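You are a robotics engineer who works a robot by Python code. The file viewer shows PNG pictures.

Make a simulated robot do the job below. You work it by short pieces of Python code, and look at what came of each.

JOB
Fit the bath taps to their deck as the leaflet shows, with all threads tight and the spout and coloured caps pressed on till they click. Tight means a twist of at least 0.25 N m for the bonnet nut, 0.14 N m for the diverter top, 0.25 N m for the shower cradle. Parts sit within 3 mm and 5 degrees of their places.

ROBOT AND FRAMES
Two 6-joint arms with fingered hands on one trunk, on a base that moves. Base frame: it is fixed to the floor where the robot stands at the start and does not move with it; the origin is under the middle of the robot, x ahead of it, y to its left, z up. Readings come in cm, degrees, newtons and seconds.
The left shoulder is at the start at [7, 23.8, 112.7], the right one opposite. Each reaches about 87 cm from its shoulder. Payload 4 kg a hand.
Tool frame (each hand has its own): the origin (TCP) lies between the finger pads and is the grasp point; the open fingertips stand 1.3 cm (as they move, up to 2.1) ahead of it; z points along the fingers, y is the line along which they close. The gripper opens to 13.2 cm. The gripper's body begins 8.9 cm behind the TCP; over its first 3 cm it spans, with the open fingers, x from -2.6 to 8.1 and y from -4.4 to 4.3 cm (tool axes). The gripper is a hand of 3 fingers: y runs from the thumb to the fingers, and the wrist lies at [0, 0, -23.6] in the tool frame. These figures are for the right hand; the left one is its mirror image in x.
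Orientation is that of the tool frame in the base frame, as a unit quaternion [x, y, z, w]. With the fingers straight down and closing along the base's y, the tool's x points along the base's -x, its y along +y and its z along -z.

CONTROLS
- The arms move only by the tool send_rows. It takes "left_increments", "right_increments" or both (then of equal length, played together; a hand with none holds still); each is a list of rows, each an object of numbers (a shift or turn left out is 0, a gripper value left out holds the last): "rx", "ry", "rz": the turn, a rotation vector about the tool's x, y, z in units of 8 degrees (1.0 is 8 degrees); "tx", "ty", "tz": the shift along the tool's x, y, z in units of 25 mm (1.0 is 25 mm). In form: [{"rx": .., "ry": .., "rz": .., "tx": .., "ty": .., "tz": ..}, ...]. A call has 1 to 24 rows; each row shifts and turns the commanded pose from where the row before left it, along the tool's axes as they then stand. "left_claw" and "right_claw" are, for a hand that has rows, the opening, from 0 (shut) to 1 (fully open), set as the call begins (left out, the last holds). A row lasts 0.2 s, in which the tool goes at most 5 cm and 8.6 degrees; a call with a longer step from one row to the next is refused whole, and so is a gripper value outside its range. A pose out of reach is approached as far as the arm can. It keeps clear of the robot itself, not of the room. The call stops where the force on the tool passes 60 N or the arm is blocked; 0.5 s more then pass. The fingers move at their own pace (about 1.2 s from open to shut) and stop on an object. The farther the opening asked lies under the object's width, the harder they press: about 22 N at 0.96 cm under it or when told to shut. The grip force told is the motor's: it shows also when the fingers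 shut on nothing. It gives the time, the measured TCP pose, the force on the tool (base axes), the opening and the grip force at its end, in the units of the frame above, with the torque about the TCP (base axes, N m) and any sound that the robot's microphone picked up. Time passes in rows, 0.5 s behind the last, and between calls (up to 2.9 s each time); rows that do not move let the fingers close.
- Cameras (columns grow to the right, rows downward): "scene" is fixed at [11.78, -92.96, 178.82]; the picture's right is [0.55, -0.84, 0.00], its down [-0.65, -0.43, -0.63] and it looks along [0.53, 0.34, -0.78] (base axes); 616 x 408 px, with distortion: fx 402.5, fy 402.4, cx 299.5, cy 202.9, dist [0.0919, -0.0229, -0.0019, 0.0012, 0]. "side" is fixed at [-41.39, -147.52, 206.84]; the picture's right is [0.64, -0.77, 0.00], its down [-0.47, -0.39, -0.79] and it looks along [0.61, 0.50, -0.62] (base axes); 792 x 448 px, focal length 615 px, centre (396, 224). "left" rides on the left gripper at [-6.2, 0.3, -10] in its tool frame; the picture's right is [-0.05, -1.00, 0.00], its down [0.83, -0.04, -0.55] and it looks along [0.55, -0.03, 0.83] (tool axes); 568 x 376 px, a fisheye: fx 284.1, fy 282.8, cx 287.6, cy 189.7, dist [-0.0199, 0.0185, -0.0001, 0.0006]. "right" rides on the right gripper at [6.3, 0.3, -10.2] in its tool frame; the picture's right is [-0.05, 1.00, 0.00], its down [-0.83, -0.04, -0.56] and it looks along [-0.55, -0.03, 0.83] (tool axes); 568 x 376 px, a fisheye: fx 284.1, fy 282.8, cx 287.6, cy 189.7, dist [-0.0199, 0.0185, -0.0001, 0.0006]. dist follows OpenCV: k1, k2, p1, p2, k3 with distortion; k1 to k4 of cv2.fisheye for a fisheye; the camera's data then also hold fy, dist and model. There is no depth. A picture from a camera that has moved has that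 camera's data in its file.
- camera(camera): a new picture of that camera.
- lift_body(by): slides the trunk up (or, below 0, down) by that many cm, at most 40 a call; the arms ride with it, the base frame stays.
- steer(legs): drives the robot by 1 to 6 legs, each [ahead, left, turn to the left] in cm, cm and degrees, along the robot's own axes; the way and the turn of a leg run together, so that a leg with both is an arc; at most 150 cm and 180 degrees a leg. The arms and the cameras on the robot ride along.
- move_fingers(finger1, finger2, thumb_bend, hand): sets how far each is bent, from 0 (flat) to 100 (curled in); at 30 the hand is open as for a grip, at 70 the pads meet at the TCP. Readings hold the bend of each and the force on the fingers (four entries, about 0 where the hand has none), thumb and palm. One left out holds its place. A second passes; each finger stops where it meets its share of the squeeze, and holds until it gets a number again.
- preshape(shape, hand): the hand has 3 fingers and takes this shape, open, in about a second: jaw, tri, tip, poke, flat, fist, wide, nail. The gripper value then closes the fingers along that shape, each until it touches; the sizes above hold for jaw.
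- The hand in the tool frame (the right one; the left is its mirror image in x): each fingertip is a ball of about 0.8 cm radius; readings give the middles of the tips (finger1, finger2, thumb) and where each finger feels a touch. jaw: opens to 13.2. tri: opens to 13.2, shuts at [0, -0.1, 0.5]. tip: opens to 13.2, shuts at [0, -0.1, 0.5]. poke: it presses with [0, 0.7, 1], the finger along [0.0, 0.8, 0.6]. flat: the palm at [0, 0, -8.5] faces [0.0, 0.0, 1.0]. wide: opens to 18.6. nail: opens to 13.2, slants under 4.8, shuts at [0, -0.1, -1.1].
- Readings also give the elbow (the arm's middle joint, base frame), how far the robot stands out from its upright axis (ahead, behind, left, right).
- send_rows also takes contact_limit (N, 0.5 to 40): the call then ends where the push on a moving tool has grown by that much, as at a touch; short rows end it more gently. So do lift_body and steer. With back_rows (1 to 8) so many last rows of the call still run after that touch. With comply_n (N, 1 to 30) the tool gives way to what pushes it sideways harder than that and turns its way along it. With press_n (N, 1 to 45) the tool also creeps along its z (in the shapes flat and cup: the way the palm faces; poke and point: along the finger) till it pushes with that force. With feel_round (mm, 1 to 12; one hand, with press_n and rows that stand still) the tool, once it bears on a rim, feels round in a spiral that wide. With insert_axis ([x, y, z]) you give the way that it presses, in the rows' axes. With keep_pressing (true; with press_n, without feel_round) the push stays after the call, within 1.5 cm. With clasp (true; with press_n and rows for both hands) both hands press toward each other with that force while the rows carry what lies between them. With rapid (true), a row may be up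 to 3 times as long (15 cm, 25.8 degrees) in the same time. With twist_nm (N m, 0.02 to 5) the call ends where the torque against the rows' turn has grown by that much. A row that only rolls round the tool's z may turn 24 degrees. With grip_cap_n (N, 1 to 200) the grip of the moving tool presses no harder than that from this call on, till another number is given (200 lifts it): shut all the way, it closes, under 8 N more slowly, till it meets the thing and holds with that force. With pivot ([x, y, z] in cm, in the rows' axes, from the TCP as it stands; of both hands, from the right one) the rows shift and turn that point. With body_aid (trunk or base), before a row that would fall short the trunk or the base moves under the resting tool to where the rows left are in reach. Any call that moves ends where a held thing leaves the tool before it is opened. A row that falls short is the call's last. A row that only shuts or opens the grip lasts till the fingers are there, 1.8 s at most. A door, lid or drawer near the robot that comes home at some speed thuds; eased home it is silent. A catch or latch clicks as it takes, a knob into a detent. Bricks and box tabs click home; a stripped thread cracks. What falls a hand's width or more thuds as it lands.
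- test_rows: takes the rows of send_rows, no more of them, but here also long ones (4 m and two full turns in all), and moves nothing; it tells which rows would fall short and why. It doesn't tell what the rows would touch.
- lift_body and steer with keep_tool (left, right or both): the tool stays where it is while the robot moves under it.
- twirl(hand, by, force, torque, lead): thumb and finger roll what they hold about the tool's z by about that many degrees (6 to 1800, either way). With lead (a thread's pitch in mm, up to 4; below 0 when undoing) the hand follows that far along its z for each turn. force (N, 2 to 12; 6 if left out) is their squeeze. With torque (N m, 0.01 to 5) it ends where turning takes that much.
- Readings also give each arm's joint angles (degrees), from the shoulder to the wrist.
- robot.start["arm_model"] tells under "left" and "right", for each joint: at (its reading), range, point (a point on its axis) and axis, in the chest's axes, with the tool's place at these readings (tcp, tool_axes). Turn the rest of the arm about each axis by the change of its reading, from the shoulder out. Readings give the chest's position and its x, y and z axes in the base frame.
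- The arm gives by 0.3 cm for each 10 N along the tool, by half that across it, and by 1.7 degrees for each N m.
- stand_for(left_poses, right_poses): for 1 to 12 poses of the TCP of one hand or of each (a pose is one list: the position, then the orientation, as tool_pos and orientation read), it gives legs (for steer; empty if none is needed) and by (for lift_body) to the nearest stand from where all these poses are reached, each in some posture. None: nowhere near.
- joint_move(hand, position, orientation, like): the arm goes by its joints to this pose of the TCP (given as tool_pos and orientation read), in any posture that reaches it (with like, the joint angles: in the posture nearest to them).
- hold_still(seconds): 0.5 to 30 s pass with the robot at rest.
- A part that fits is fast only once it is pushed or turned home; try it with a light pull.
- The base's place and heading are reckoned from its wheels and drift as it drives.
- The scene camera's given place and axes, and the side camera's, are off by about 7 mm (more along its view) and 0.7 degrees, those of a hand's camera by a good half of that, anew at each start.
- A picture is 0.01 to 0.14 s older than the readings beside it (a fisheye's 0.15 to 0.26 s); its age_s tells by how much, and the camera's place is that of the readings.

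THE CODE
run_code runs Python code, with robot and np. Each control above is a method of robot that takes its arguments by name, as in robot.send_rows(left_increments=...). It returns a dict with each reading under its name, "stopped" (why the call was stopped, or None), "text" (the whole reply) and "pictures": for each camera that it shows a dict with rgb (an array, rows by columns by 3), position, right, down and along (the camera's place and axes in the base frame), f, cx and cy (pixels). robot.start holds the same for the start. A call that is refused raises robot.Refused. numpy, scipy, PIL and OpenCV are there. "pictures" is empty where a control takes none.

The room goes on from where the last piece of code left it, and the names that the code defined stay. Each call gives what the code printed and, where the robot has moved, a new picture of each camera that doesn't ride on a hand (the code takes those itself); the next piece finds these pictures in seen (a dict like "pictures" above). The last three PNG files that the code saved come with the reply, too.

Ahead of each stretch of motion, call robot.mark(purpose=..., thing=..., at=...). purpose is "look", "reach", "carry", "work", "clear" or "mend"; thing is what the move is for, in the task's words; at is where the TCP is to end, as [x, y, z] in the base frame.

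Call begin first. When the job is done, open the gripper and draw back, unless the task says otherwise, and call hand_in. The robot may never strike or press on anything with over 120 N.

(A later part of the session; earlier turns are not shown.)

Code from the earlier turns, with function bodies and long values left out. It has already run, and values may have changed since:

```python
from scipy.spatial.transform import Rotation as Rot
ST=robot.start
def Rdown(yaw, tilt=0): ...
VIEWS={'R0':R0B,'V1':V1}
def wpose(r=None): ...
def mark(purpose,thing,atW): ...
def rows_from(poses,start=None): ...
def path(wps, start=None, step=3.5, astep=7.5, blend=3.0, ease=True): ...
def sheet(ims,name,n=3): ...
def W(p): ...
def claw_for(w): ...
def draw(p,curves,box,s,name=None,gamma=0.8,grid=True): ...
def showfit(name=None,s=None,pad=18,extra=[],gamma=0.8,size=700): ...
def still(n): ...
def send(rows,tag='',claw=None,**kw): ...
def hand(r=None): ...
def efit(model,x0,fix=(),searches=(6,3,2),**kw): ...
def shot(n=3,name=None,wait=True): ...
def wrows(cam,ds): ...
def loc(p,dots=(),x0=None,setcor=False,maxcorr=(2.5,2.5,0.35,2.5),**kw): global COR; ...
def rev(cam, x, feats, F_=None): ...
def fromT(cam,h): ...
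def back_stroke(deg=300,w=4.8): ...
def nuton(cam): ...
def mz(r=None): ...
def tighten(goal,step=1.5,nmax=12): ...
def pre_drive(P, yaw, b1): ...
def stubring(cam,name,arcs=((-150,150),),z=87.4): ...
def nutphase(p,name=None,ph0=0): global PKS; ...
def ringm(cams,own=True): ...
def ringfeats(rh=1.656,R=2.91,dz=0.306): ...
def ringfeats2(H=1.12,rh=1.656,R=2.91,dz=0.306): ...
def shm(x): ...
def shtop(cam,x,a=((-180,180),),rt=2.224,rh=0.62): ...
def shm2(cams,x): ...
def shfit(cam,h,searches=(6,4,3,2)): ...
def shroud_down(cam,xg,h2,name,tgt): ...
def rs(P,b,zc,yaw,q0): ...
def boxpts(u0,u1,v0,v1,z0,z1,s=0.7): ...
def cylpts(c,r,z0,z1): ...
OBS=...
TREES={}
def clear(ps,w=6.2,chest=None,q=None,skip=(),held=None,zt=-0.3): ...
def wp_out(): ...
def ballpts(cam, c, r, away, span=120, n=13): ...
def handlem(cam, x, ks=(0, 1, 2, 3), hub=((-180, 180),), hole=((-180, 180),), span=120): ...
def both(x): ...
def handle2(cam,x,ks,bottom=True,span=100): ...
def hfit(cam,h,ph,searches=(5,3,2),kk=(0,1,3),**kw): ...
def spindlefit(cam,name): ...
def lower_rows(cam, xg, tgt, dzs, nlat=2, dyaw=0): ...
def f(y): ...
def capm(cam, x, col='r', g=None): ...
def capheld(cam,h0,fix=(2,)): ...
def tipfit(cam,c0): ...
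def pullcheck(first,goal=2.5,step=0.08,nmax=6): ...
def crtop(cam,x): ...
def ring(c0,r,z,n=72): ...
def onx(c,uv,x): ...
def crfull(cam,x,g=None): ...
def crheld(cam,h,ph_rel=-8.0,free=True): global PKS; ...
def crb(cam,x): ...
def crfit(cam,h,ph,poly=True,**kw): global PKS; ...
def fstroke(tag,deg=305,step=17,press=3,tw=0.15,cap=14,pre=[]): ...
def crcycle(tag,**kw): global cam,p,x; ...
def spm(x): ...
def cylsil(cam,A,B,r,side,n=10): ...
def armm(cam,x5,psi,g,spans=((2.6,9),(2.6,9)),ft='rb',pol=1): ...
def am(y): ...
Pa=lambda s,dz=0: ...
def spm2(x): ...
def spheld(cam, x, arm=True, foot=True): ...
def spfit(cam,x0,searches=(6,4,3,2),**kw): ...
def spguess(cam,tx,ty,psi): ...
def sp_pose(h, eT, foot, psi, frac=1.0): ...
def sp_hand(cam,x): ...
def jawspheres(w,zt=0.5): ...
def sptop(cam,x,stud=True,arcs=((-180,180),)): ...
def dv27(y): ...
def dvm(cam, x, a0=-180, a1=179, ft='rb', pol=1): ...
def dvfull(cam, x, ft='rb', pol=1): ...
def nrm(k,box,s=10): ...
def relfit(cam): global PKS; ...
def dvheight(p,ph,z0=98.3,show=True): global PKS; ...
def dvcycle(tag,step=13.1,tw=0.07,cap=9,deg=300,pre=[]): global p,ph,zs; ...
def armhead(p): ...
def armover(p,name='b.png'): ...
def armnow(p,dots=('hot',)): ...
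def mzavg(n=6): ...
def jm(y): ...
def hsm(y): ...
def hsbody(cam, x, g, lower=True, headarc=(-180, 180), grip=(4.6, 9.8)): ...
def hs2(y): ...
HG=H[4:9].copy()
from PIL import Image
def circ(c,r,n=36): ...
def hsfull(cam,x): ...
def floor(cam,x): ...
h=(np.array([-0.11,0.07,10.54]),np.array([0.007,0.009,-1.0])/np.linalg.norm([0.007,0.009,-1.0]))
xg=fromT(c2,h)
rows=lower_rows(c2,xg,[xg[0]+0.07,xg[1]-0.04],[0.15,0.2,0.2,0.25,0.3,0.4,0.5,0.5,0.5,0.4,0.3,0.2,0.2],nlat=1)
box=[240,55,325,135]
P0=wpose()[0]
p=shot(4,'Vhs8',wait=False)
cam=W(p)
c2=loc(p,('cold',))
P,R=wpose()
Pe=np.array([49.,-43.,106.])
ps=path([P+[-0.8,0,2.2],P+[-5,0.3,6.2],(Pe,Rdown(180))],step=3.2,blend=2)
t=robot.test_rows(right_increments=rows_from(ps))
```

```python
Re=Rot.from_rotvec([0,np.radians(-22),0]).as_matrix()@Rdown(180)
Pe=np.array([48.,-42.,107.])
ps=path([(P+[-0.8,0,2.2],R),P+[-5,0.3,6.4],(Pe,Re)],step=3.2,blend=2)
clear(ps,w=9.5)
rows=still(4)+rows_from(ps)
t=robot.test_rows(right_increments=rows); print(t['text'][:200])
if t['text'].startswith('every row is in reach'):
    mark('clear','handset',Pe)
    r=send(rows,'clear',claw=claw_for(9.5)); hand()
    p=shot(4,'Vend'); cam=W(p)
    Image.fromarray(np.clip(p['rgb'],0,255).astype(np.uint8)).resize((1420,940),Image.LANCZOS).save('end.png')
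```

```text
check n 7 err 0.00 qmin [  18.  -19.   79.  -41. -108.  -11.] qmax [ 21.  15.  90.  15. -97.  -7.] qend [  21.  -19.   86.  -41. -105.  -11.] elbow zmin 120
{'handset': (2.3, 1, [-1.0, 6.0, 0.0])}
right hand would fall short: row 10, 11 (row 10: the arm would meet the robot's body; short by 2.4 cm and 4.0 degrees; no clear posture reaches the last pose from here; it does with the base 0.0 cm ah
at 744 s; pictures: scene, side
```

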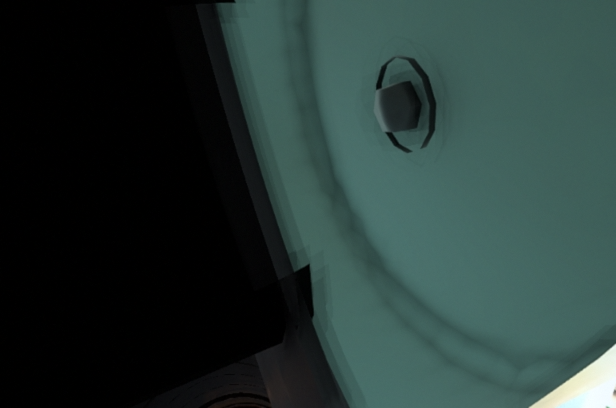

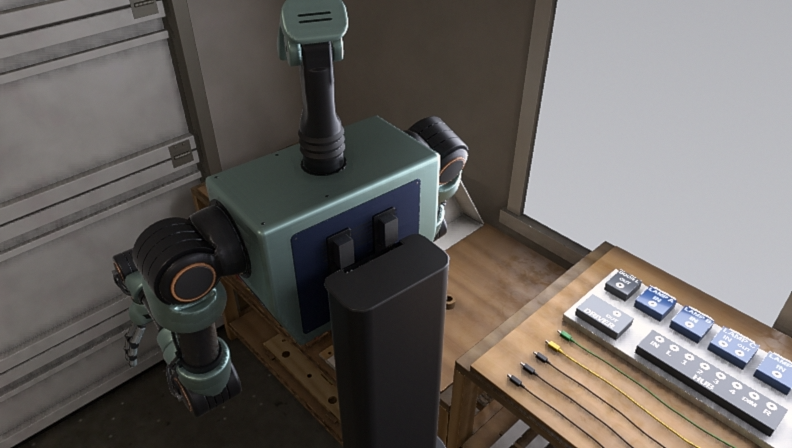

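```python
for Pe,tl in [([51,-43,108.],12),([52,-42,109.],12),([50,-43,107.],8),([53,-42,109.],15),([49,-43,106.],0)]:
    Re=Rot.from_rotvec([0,np.radians(-tl),0]).as_matrix()@Rdown(180)
    ps=path([(P+[-0.8,0,2.2],R),P+[-4,0.3,6.6],(Pe,Re)],step=3.2,blend=2)
    clear(ps,w=9.5)
    t=robot.test_rows(right_increments=still(4)+rows_from(ps)); print(Pe,tl,t['text'][:150])
```

```text
check n 6 err 0.00 qmin [  18.   -9.   80.  -22. -113.  -11.] qmax [ 22.  15.  93.  15. -97.  -7.] qend [  22.   -9.   93.  -22. -113.  -11.] elbow zmin 120
{'handset': (2.3, 1, [-1.0, 6.0, 0.0])}
[51, -43, 108.0] 12 every row is in reach
right fingertips at the last pose, as now bent (base frame): [[44.1, -49.0, 107.1], [46.4, -49.2, 107.7], [44.9, -52.4, 107.5]]
check n 6 err 0.00 qmin [  18.   -7.   80.  -20. -114.  -11.] qmax [ 24.  15.  91.  15. -97.  -7.] qend [  24.   -7.   91.  -20. -114.  -11.] elbow zmin 120
{'handset': (2.3, 1, [-1.0, 6.0, 0.0])}
[52, -42, 109.0] 12 every row is in reach
right fingertips at the last pose, as now bent (base frame): [[45.2, -48.1, 108.1], [47.6, -48.3, 108.7], [46.0, -51.6, 108.5]]
check n 7 err 0.00 qmin [  18.   -7.   79.  -16. -112.   -9.] qmax [ 21.  15.  92.  15. -97.  -6.] qend [  21.   -7.   92.  -16. -112.   -9.] elbow zmin 120
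{'handset': (2.2, 1, [-1.0, 6.0, 0.0])}
[50, -43, 107.0] 8 every row is in reach
right fingertips at the last pose, as now bent (base frame): [[43.1, -48.9, 106.2], [45.4, -49.1, 106.6], [43.9, -52.3, 106.5]]
check n 6 err 0.00 qmin [  18.   -7.   79.  -23. -113.  -12.] qmax [ 24.  15.  91.  15. -97.  -7.] qend [  24.   -7.   91.  -23. -113.  -12.] elbow zmin 120
{'handset': (2.3, 1, [-1.0, 6.0, 0.0])}
[53, -42, 109.0] 15 every row is in reach
right fingertips at the last pose, as now bent (base frame): [[46.3, -48.3, 108.1], [48.5, -48.4, 108.8], [47.0, -51.7, 108.5]]
check n 7 err 0.00 qmin [  18.   -3.   79.   -3. -112.   -8.] qmax [ 21.  15.  91.  15. -97.  -5.] qend [  21.   -3.   91.   -3. -112.   -5.] elbow zmin 120
{'handset': (2.3, 1, [-1.0, 6.0, 0.0])}
[49, -43, 106.0] 0 every row is in reach
right fingertips at the last pose, as now bent (base frame): [[42.0, -48.8, 105.4], [44.4, -49.0, 105.5], [42.8, -52.2, 105.5]]
at 744 s; pictures: scene, side
```

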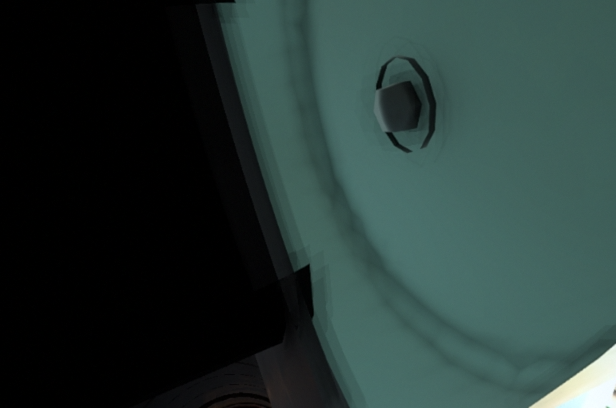

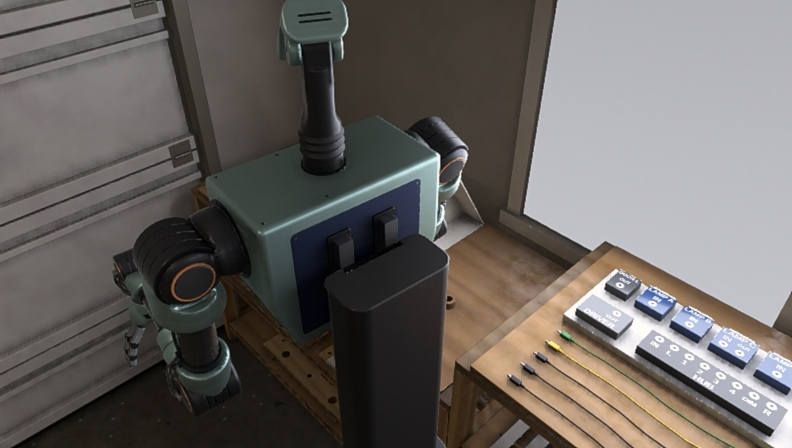

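```python
Pe=np.array([53,-42,109.]); Re=Rot.from_rotvec([0,np.radians(-15),0]).as_matrix()@Rdown(180)
ps=path([(P+[-0.8,0,2.2],R),P+[-4,0.3,6.6],(Pe,Re)],step=3.2,blend=2)
mark('clear','handset',Pe)
r=send(still(4)+rows_from(ps),'clear',claw=claw_for(9.5)); hand()
p=shot(4,'Vend'); cam=W(p)
Image.fromarray(np.clip(p['rgb'],0,255).astype(np.uint8)).resize((1420,940),Image.LANCZOS).save('end.png')
pl=robot.camera(camera='left')['pictures']['left']; Image.fromarray(pl['rgb']).resize((1136,752),Image.LANCZOS).save('endl.png')
```

```text
clear t747.8 P [ 52.98 -42.01 108.9 ] yaw -179.9 tilt 14.9 F [ 0.97  0.33 -0.5 ] M [ 0.04 -0.   -0.05] w 9.39 gf 0.1 q [24, -7, 0, 92, -23, -113, -12] base [ 22.5  -92.57  84.72] zc 149.1 STOP: None
    right joints allow a turn about the tool's z of : [180.0, -160.0]
    stops so far : 1
   tips [[1.22, 5.55, 0.46], [-1.17, 5.62, 0.46], [0.06, -5.6, 0.35]] bend [41.0, 41.0, 42.0] ff [0.1, 0.0, 0.1, 0.0, 0.0, 0.0]
at 748 s; pictures: scene, side, end.png, endl.png
```

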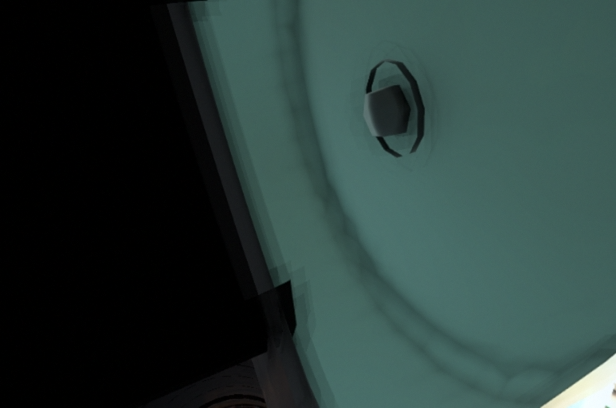

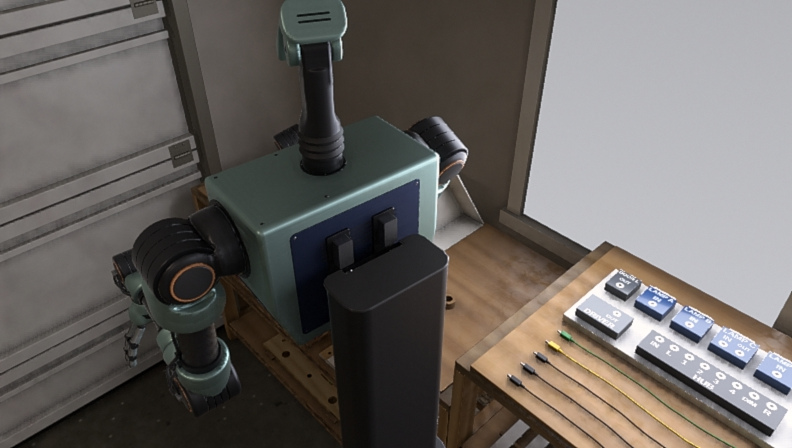

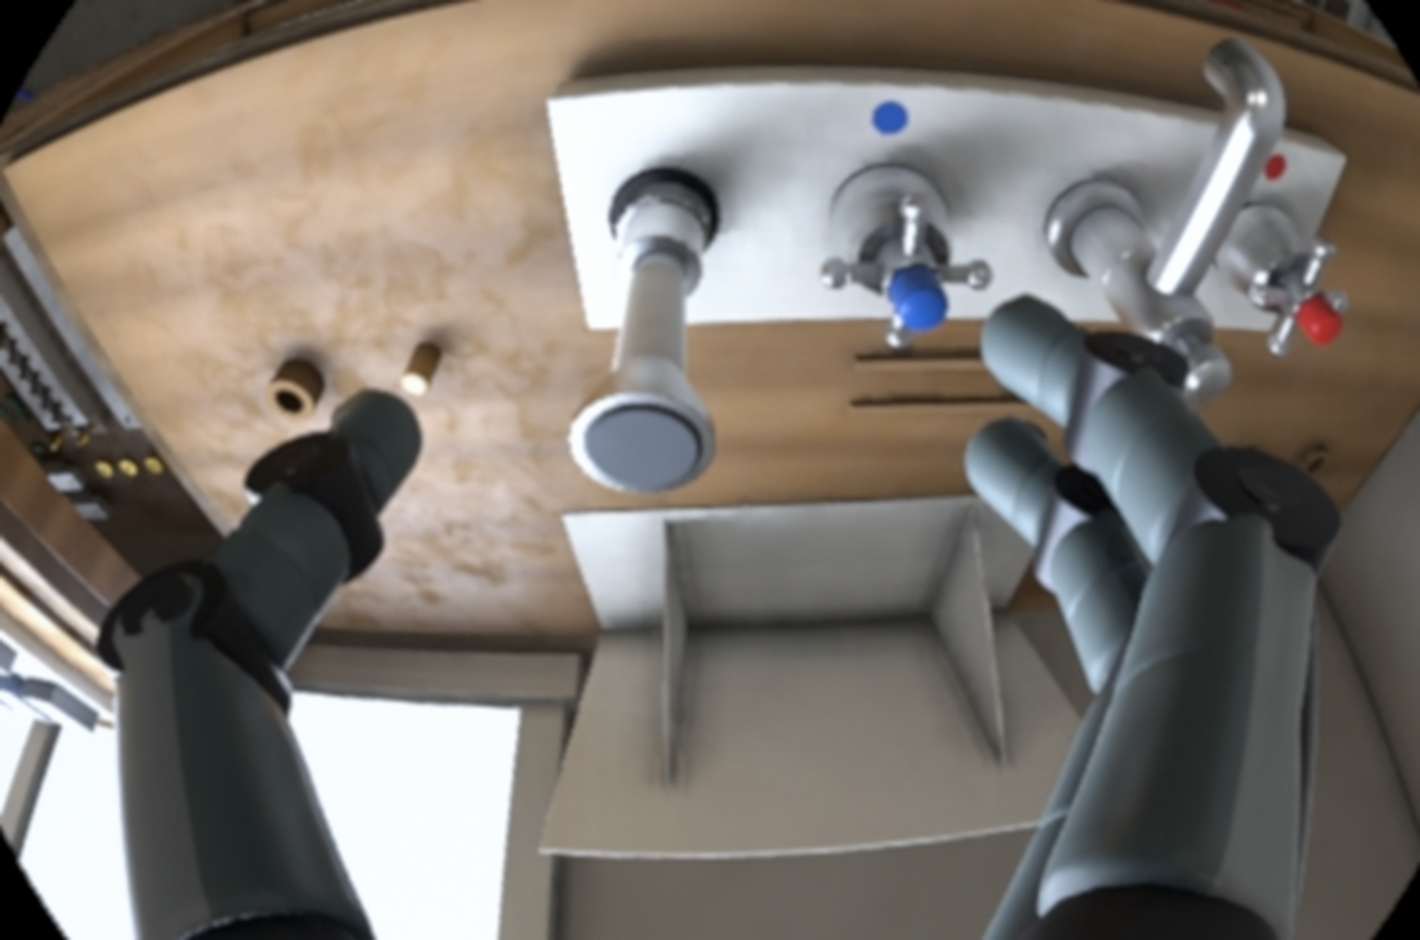

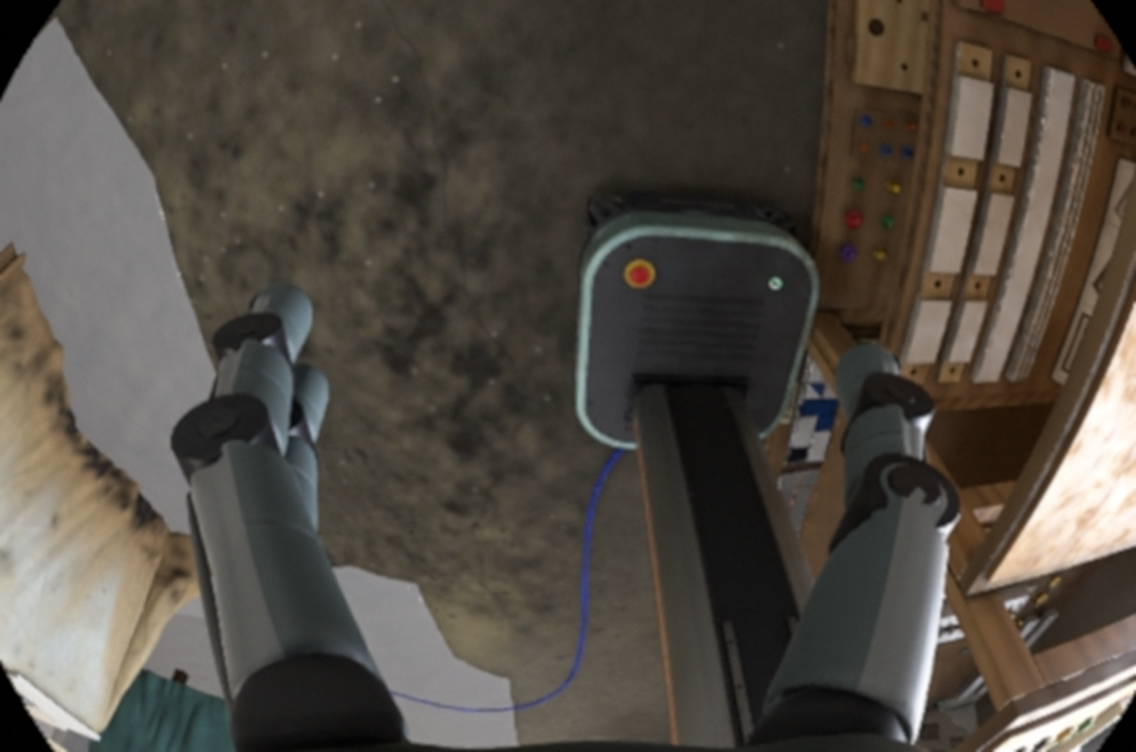

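```python
try:
    c2=loc(p,('cold',))
except Exception as e:
    print(e); c2=cam
def hs_end(cam,x): return rev(cam,x,[('s',5.0,HG[1],10.2,HG[1],1),('s',5.0,HG[1],10.2,HG[1],-1),('a',HG[4],HG[3],-180,180,'b',0),('a',HG[0],HG[1],-55,55,'rb',1)])
xe=efit(lambda x:hs_end(c2,x),[61.85,-44.32,86.4,0,0],searches=(4,3,2))
im=showfit()[0]
xe2=efit(lambda x:hs_end(c2,x),[61.83,-44.32,86.4,0,0],fix=[0,1],searches=(4,3,2))
sheet([im,draw(c2,[],[220,10,560,210],3,gamma=0.85)],'fit.png')
```

```text
fit [-0.01, 0.083, 0.251, -0.047, 0.0, 0.0] n 221 / 221 med|r| 0.20
   TCP true [ 52.97 -41.9  109.12] corr [-0.01  0.08  0.25 -0.05]
fit [60.663, -44.342, 87.094, -0.612, 2.741] n 86 / 110 med|r| 0.42
fit [61.83, -44.32, 86.625, 0.029, -0.019] n 82 / 110 med|r| 0.31
at 748 s; pictures: none, as the robot has not moved
```

```python
ims=showfit()
ims[0].save('endfit.png')
draw(c2,[],[215,5,560,210],4,'enddeck.png',gamma=0.85,grid=False)
print('ok')
```

```text
ok
at 748 s; pictures: endfit.png, enddeck.png
```

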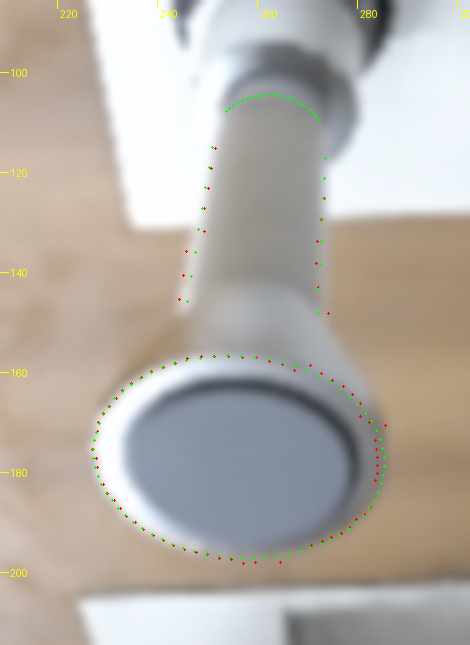

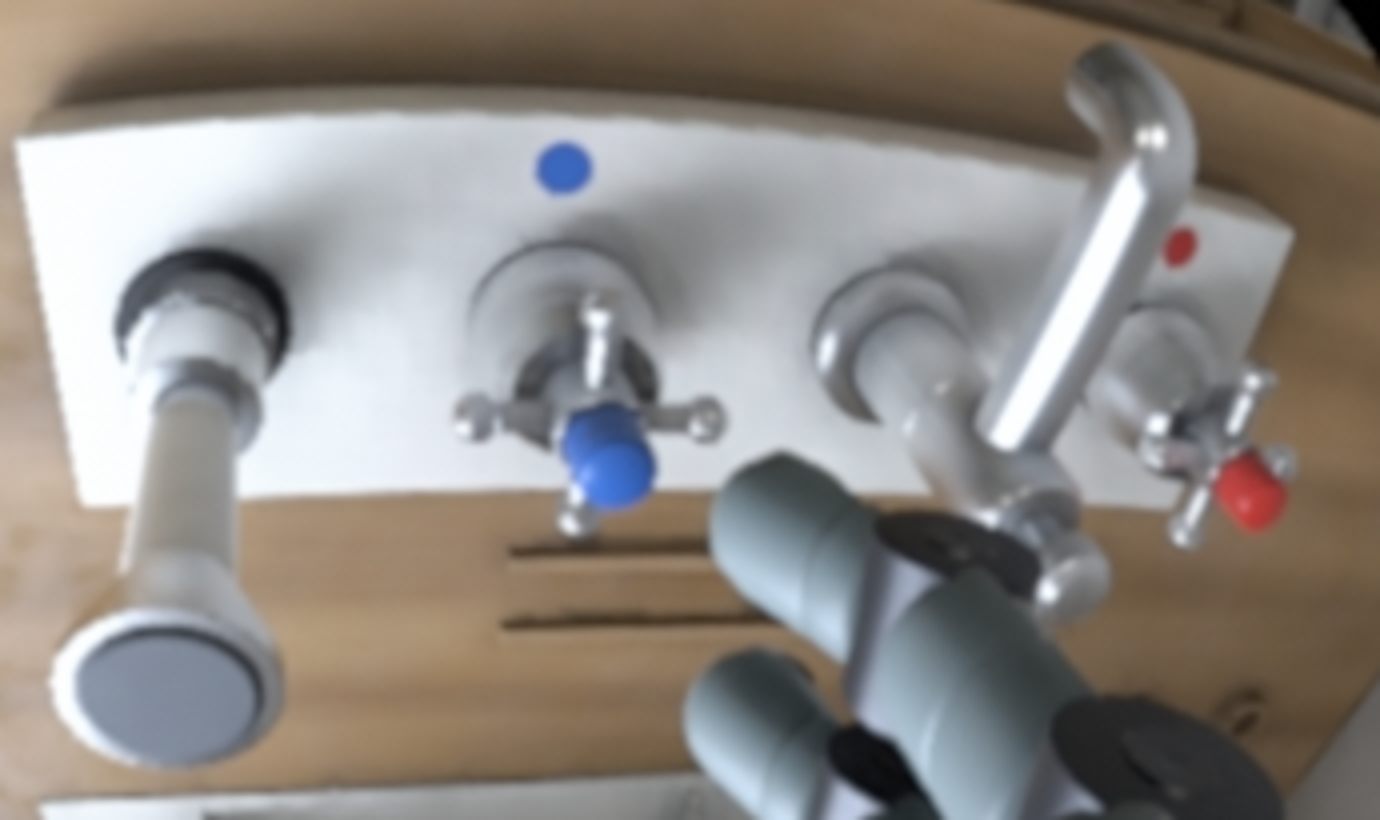

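Request:
hand_in()

```text
Handed in.
```

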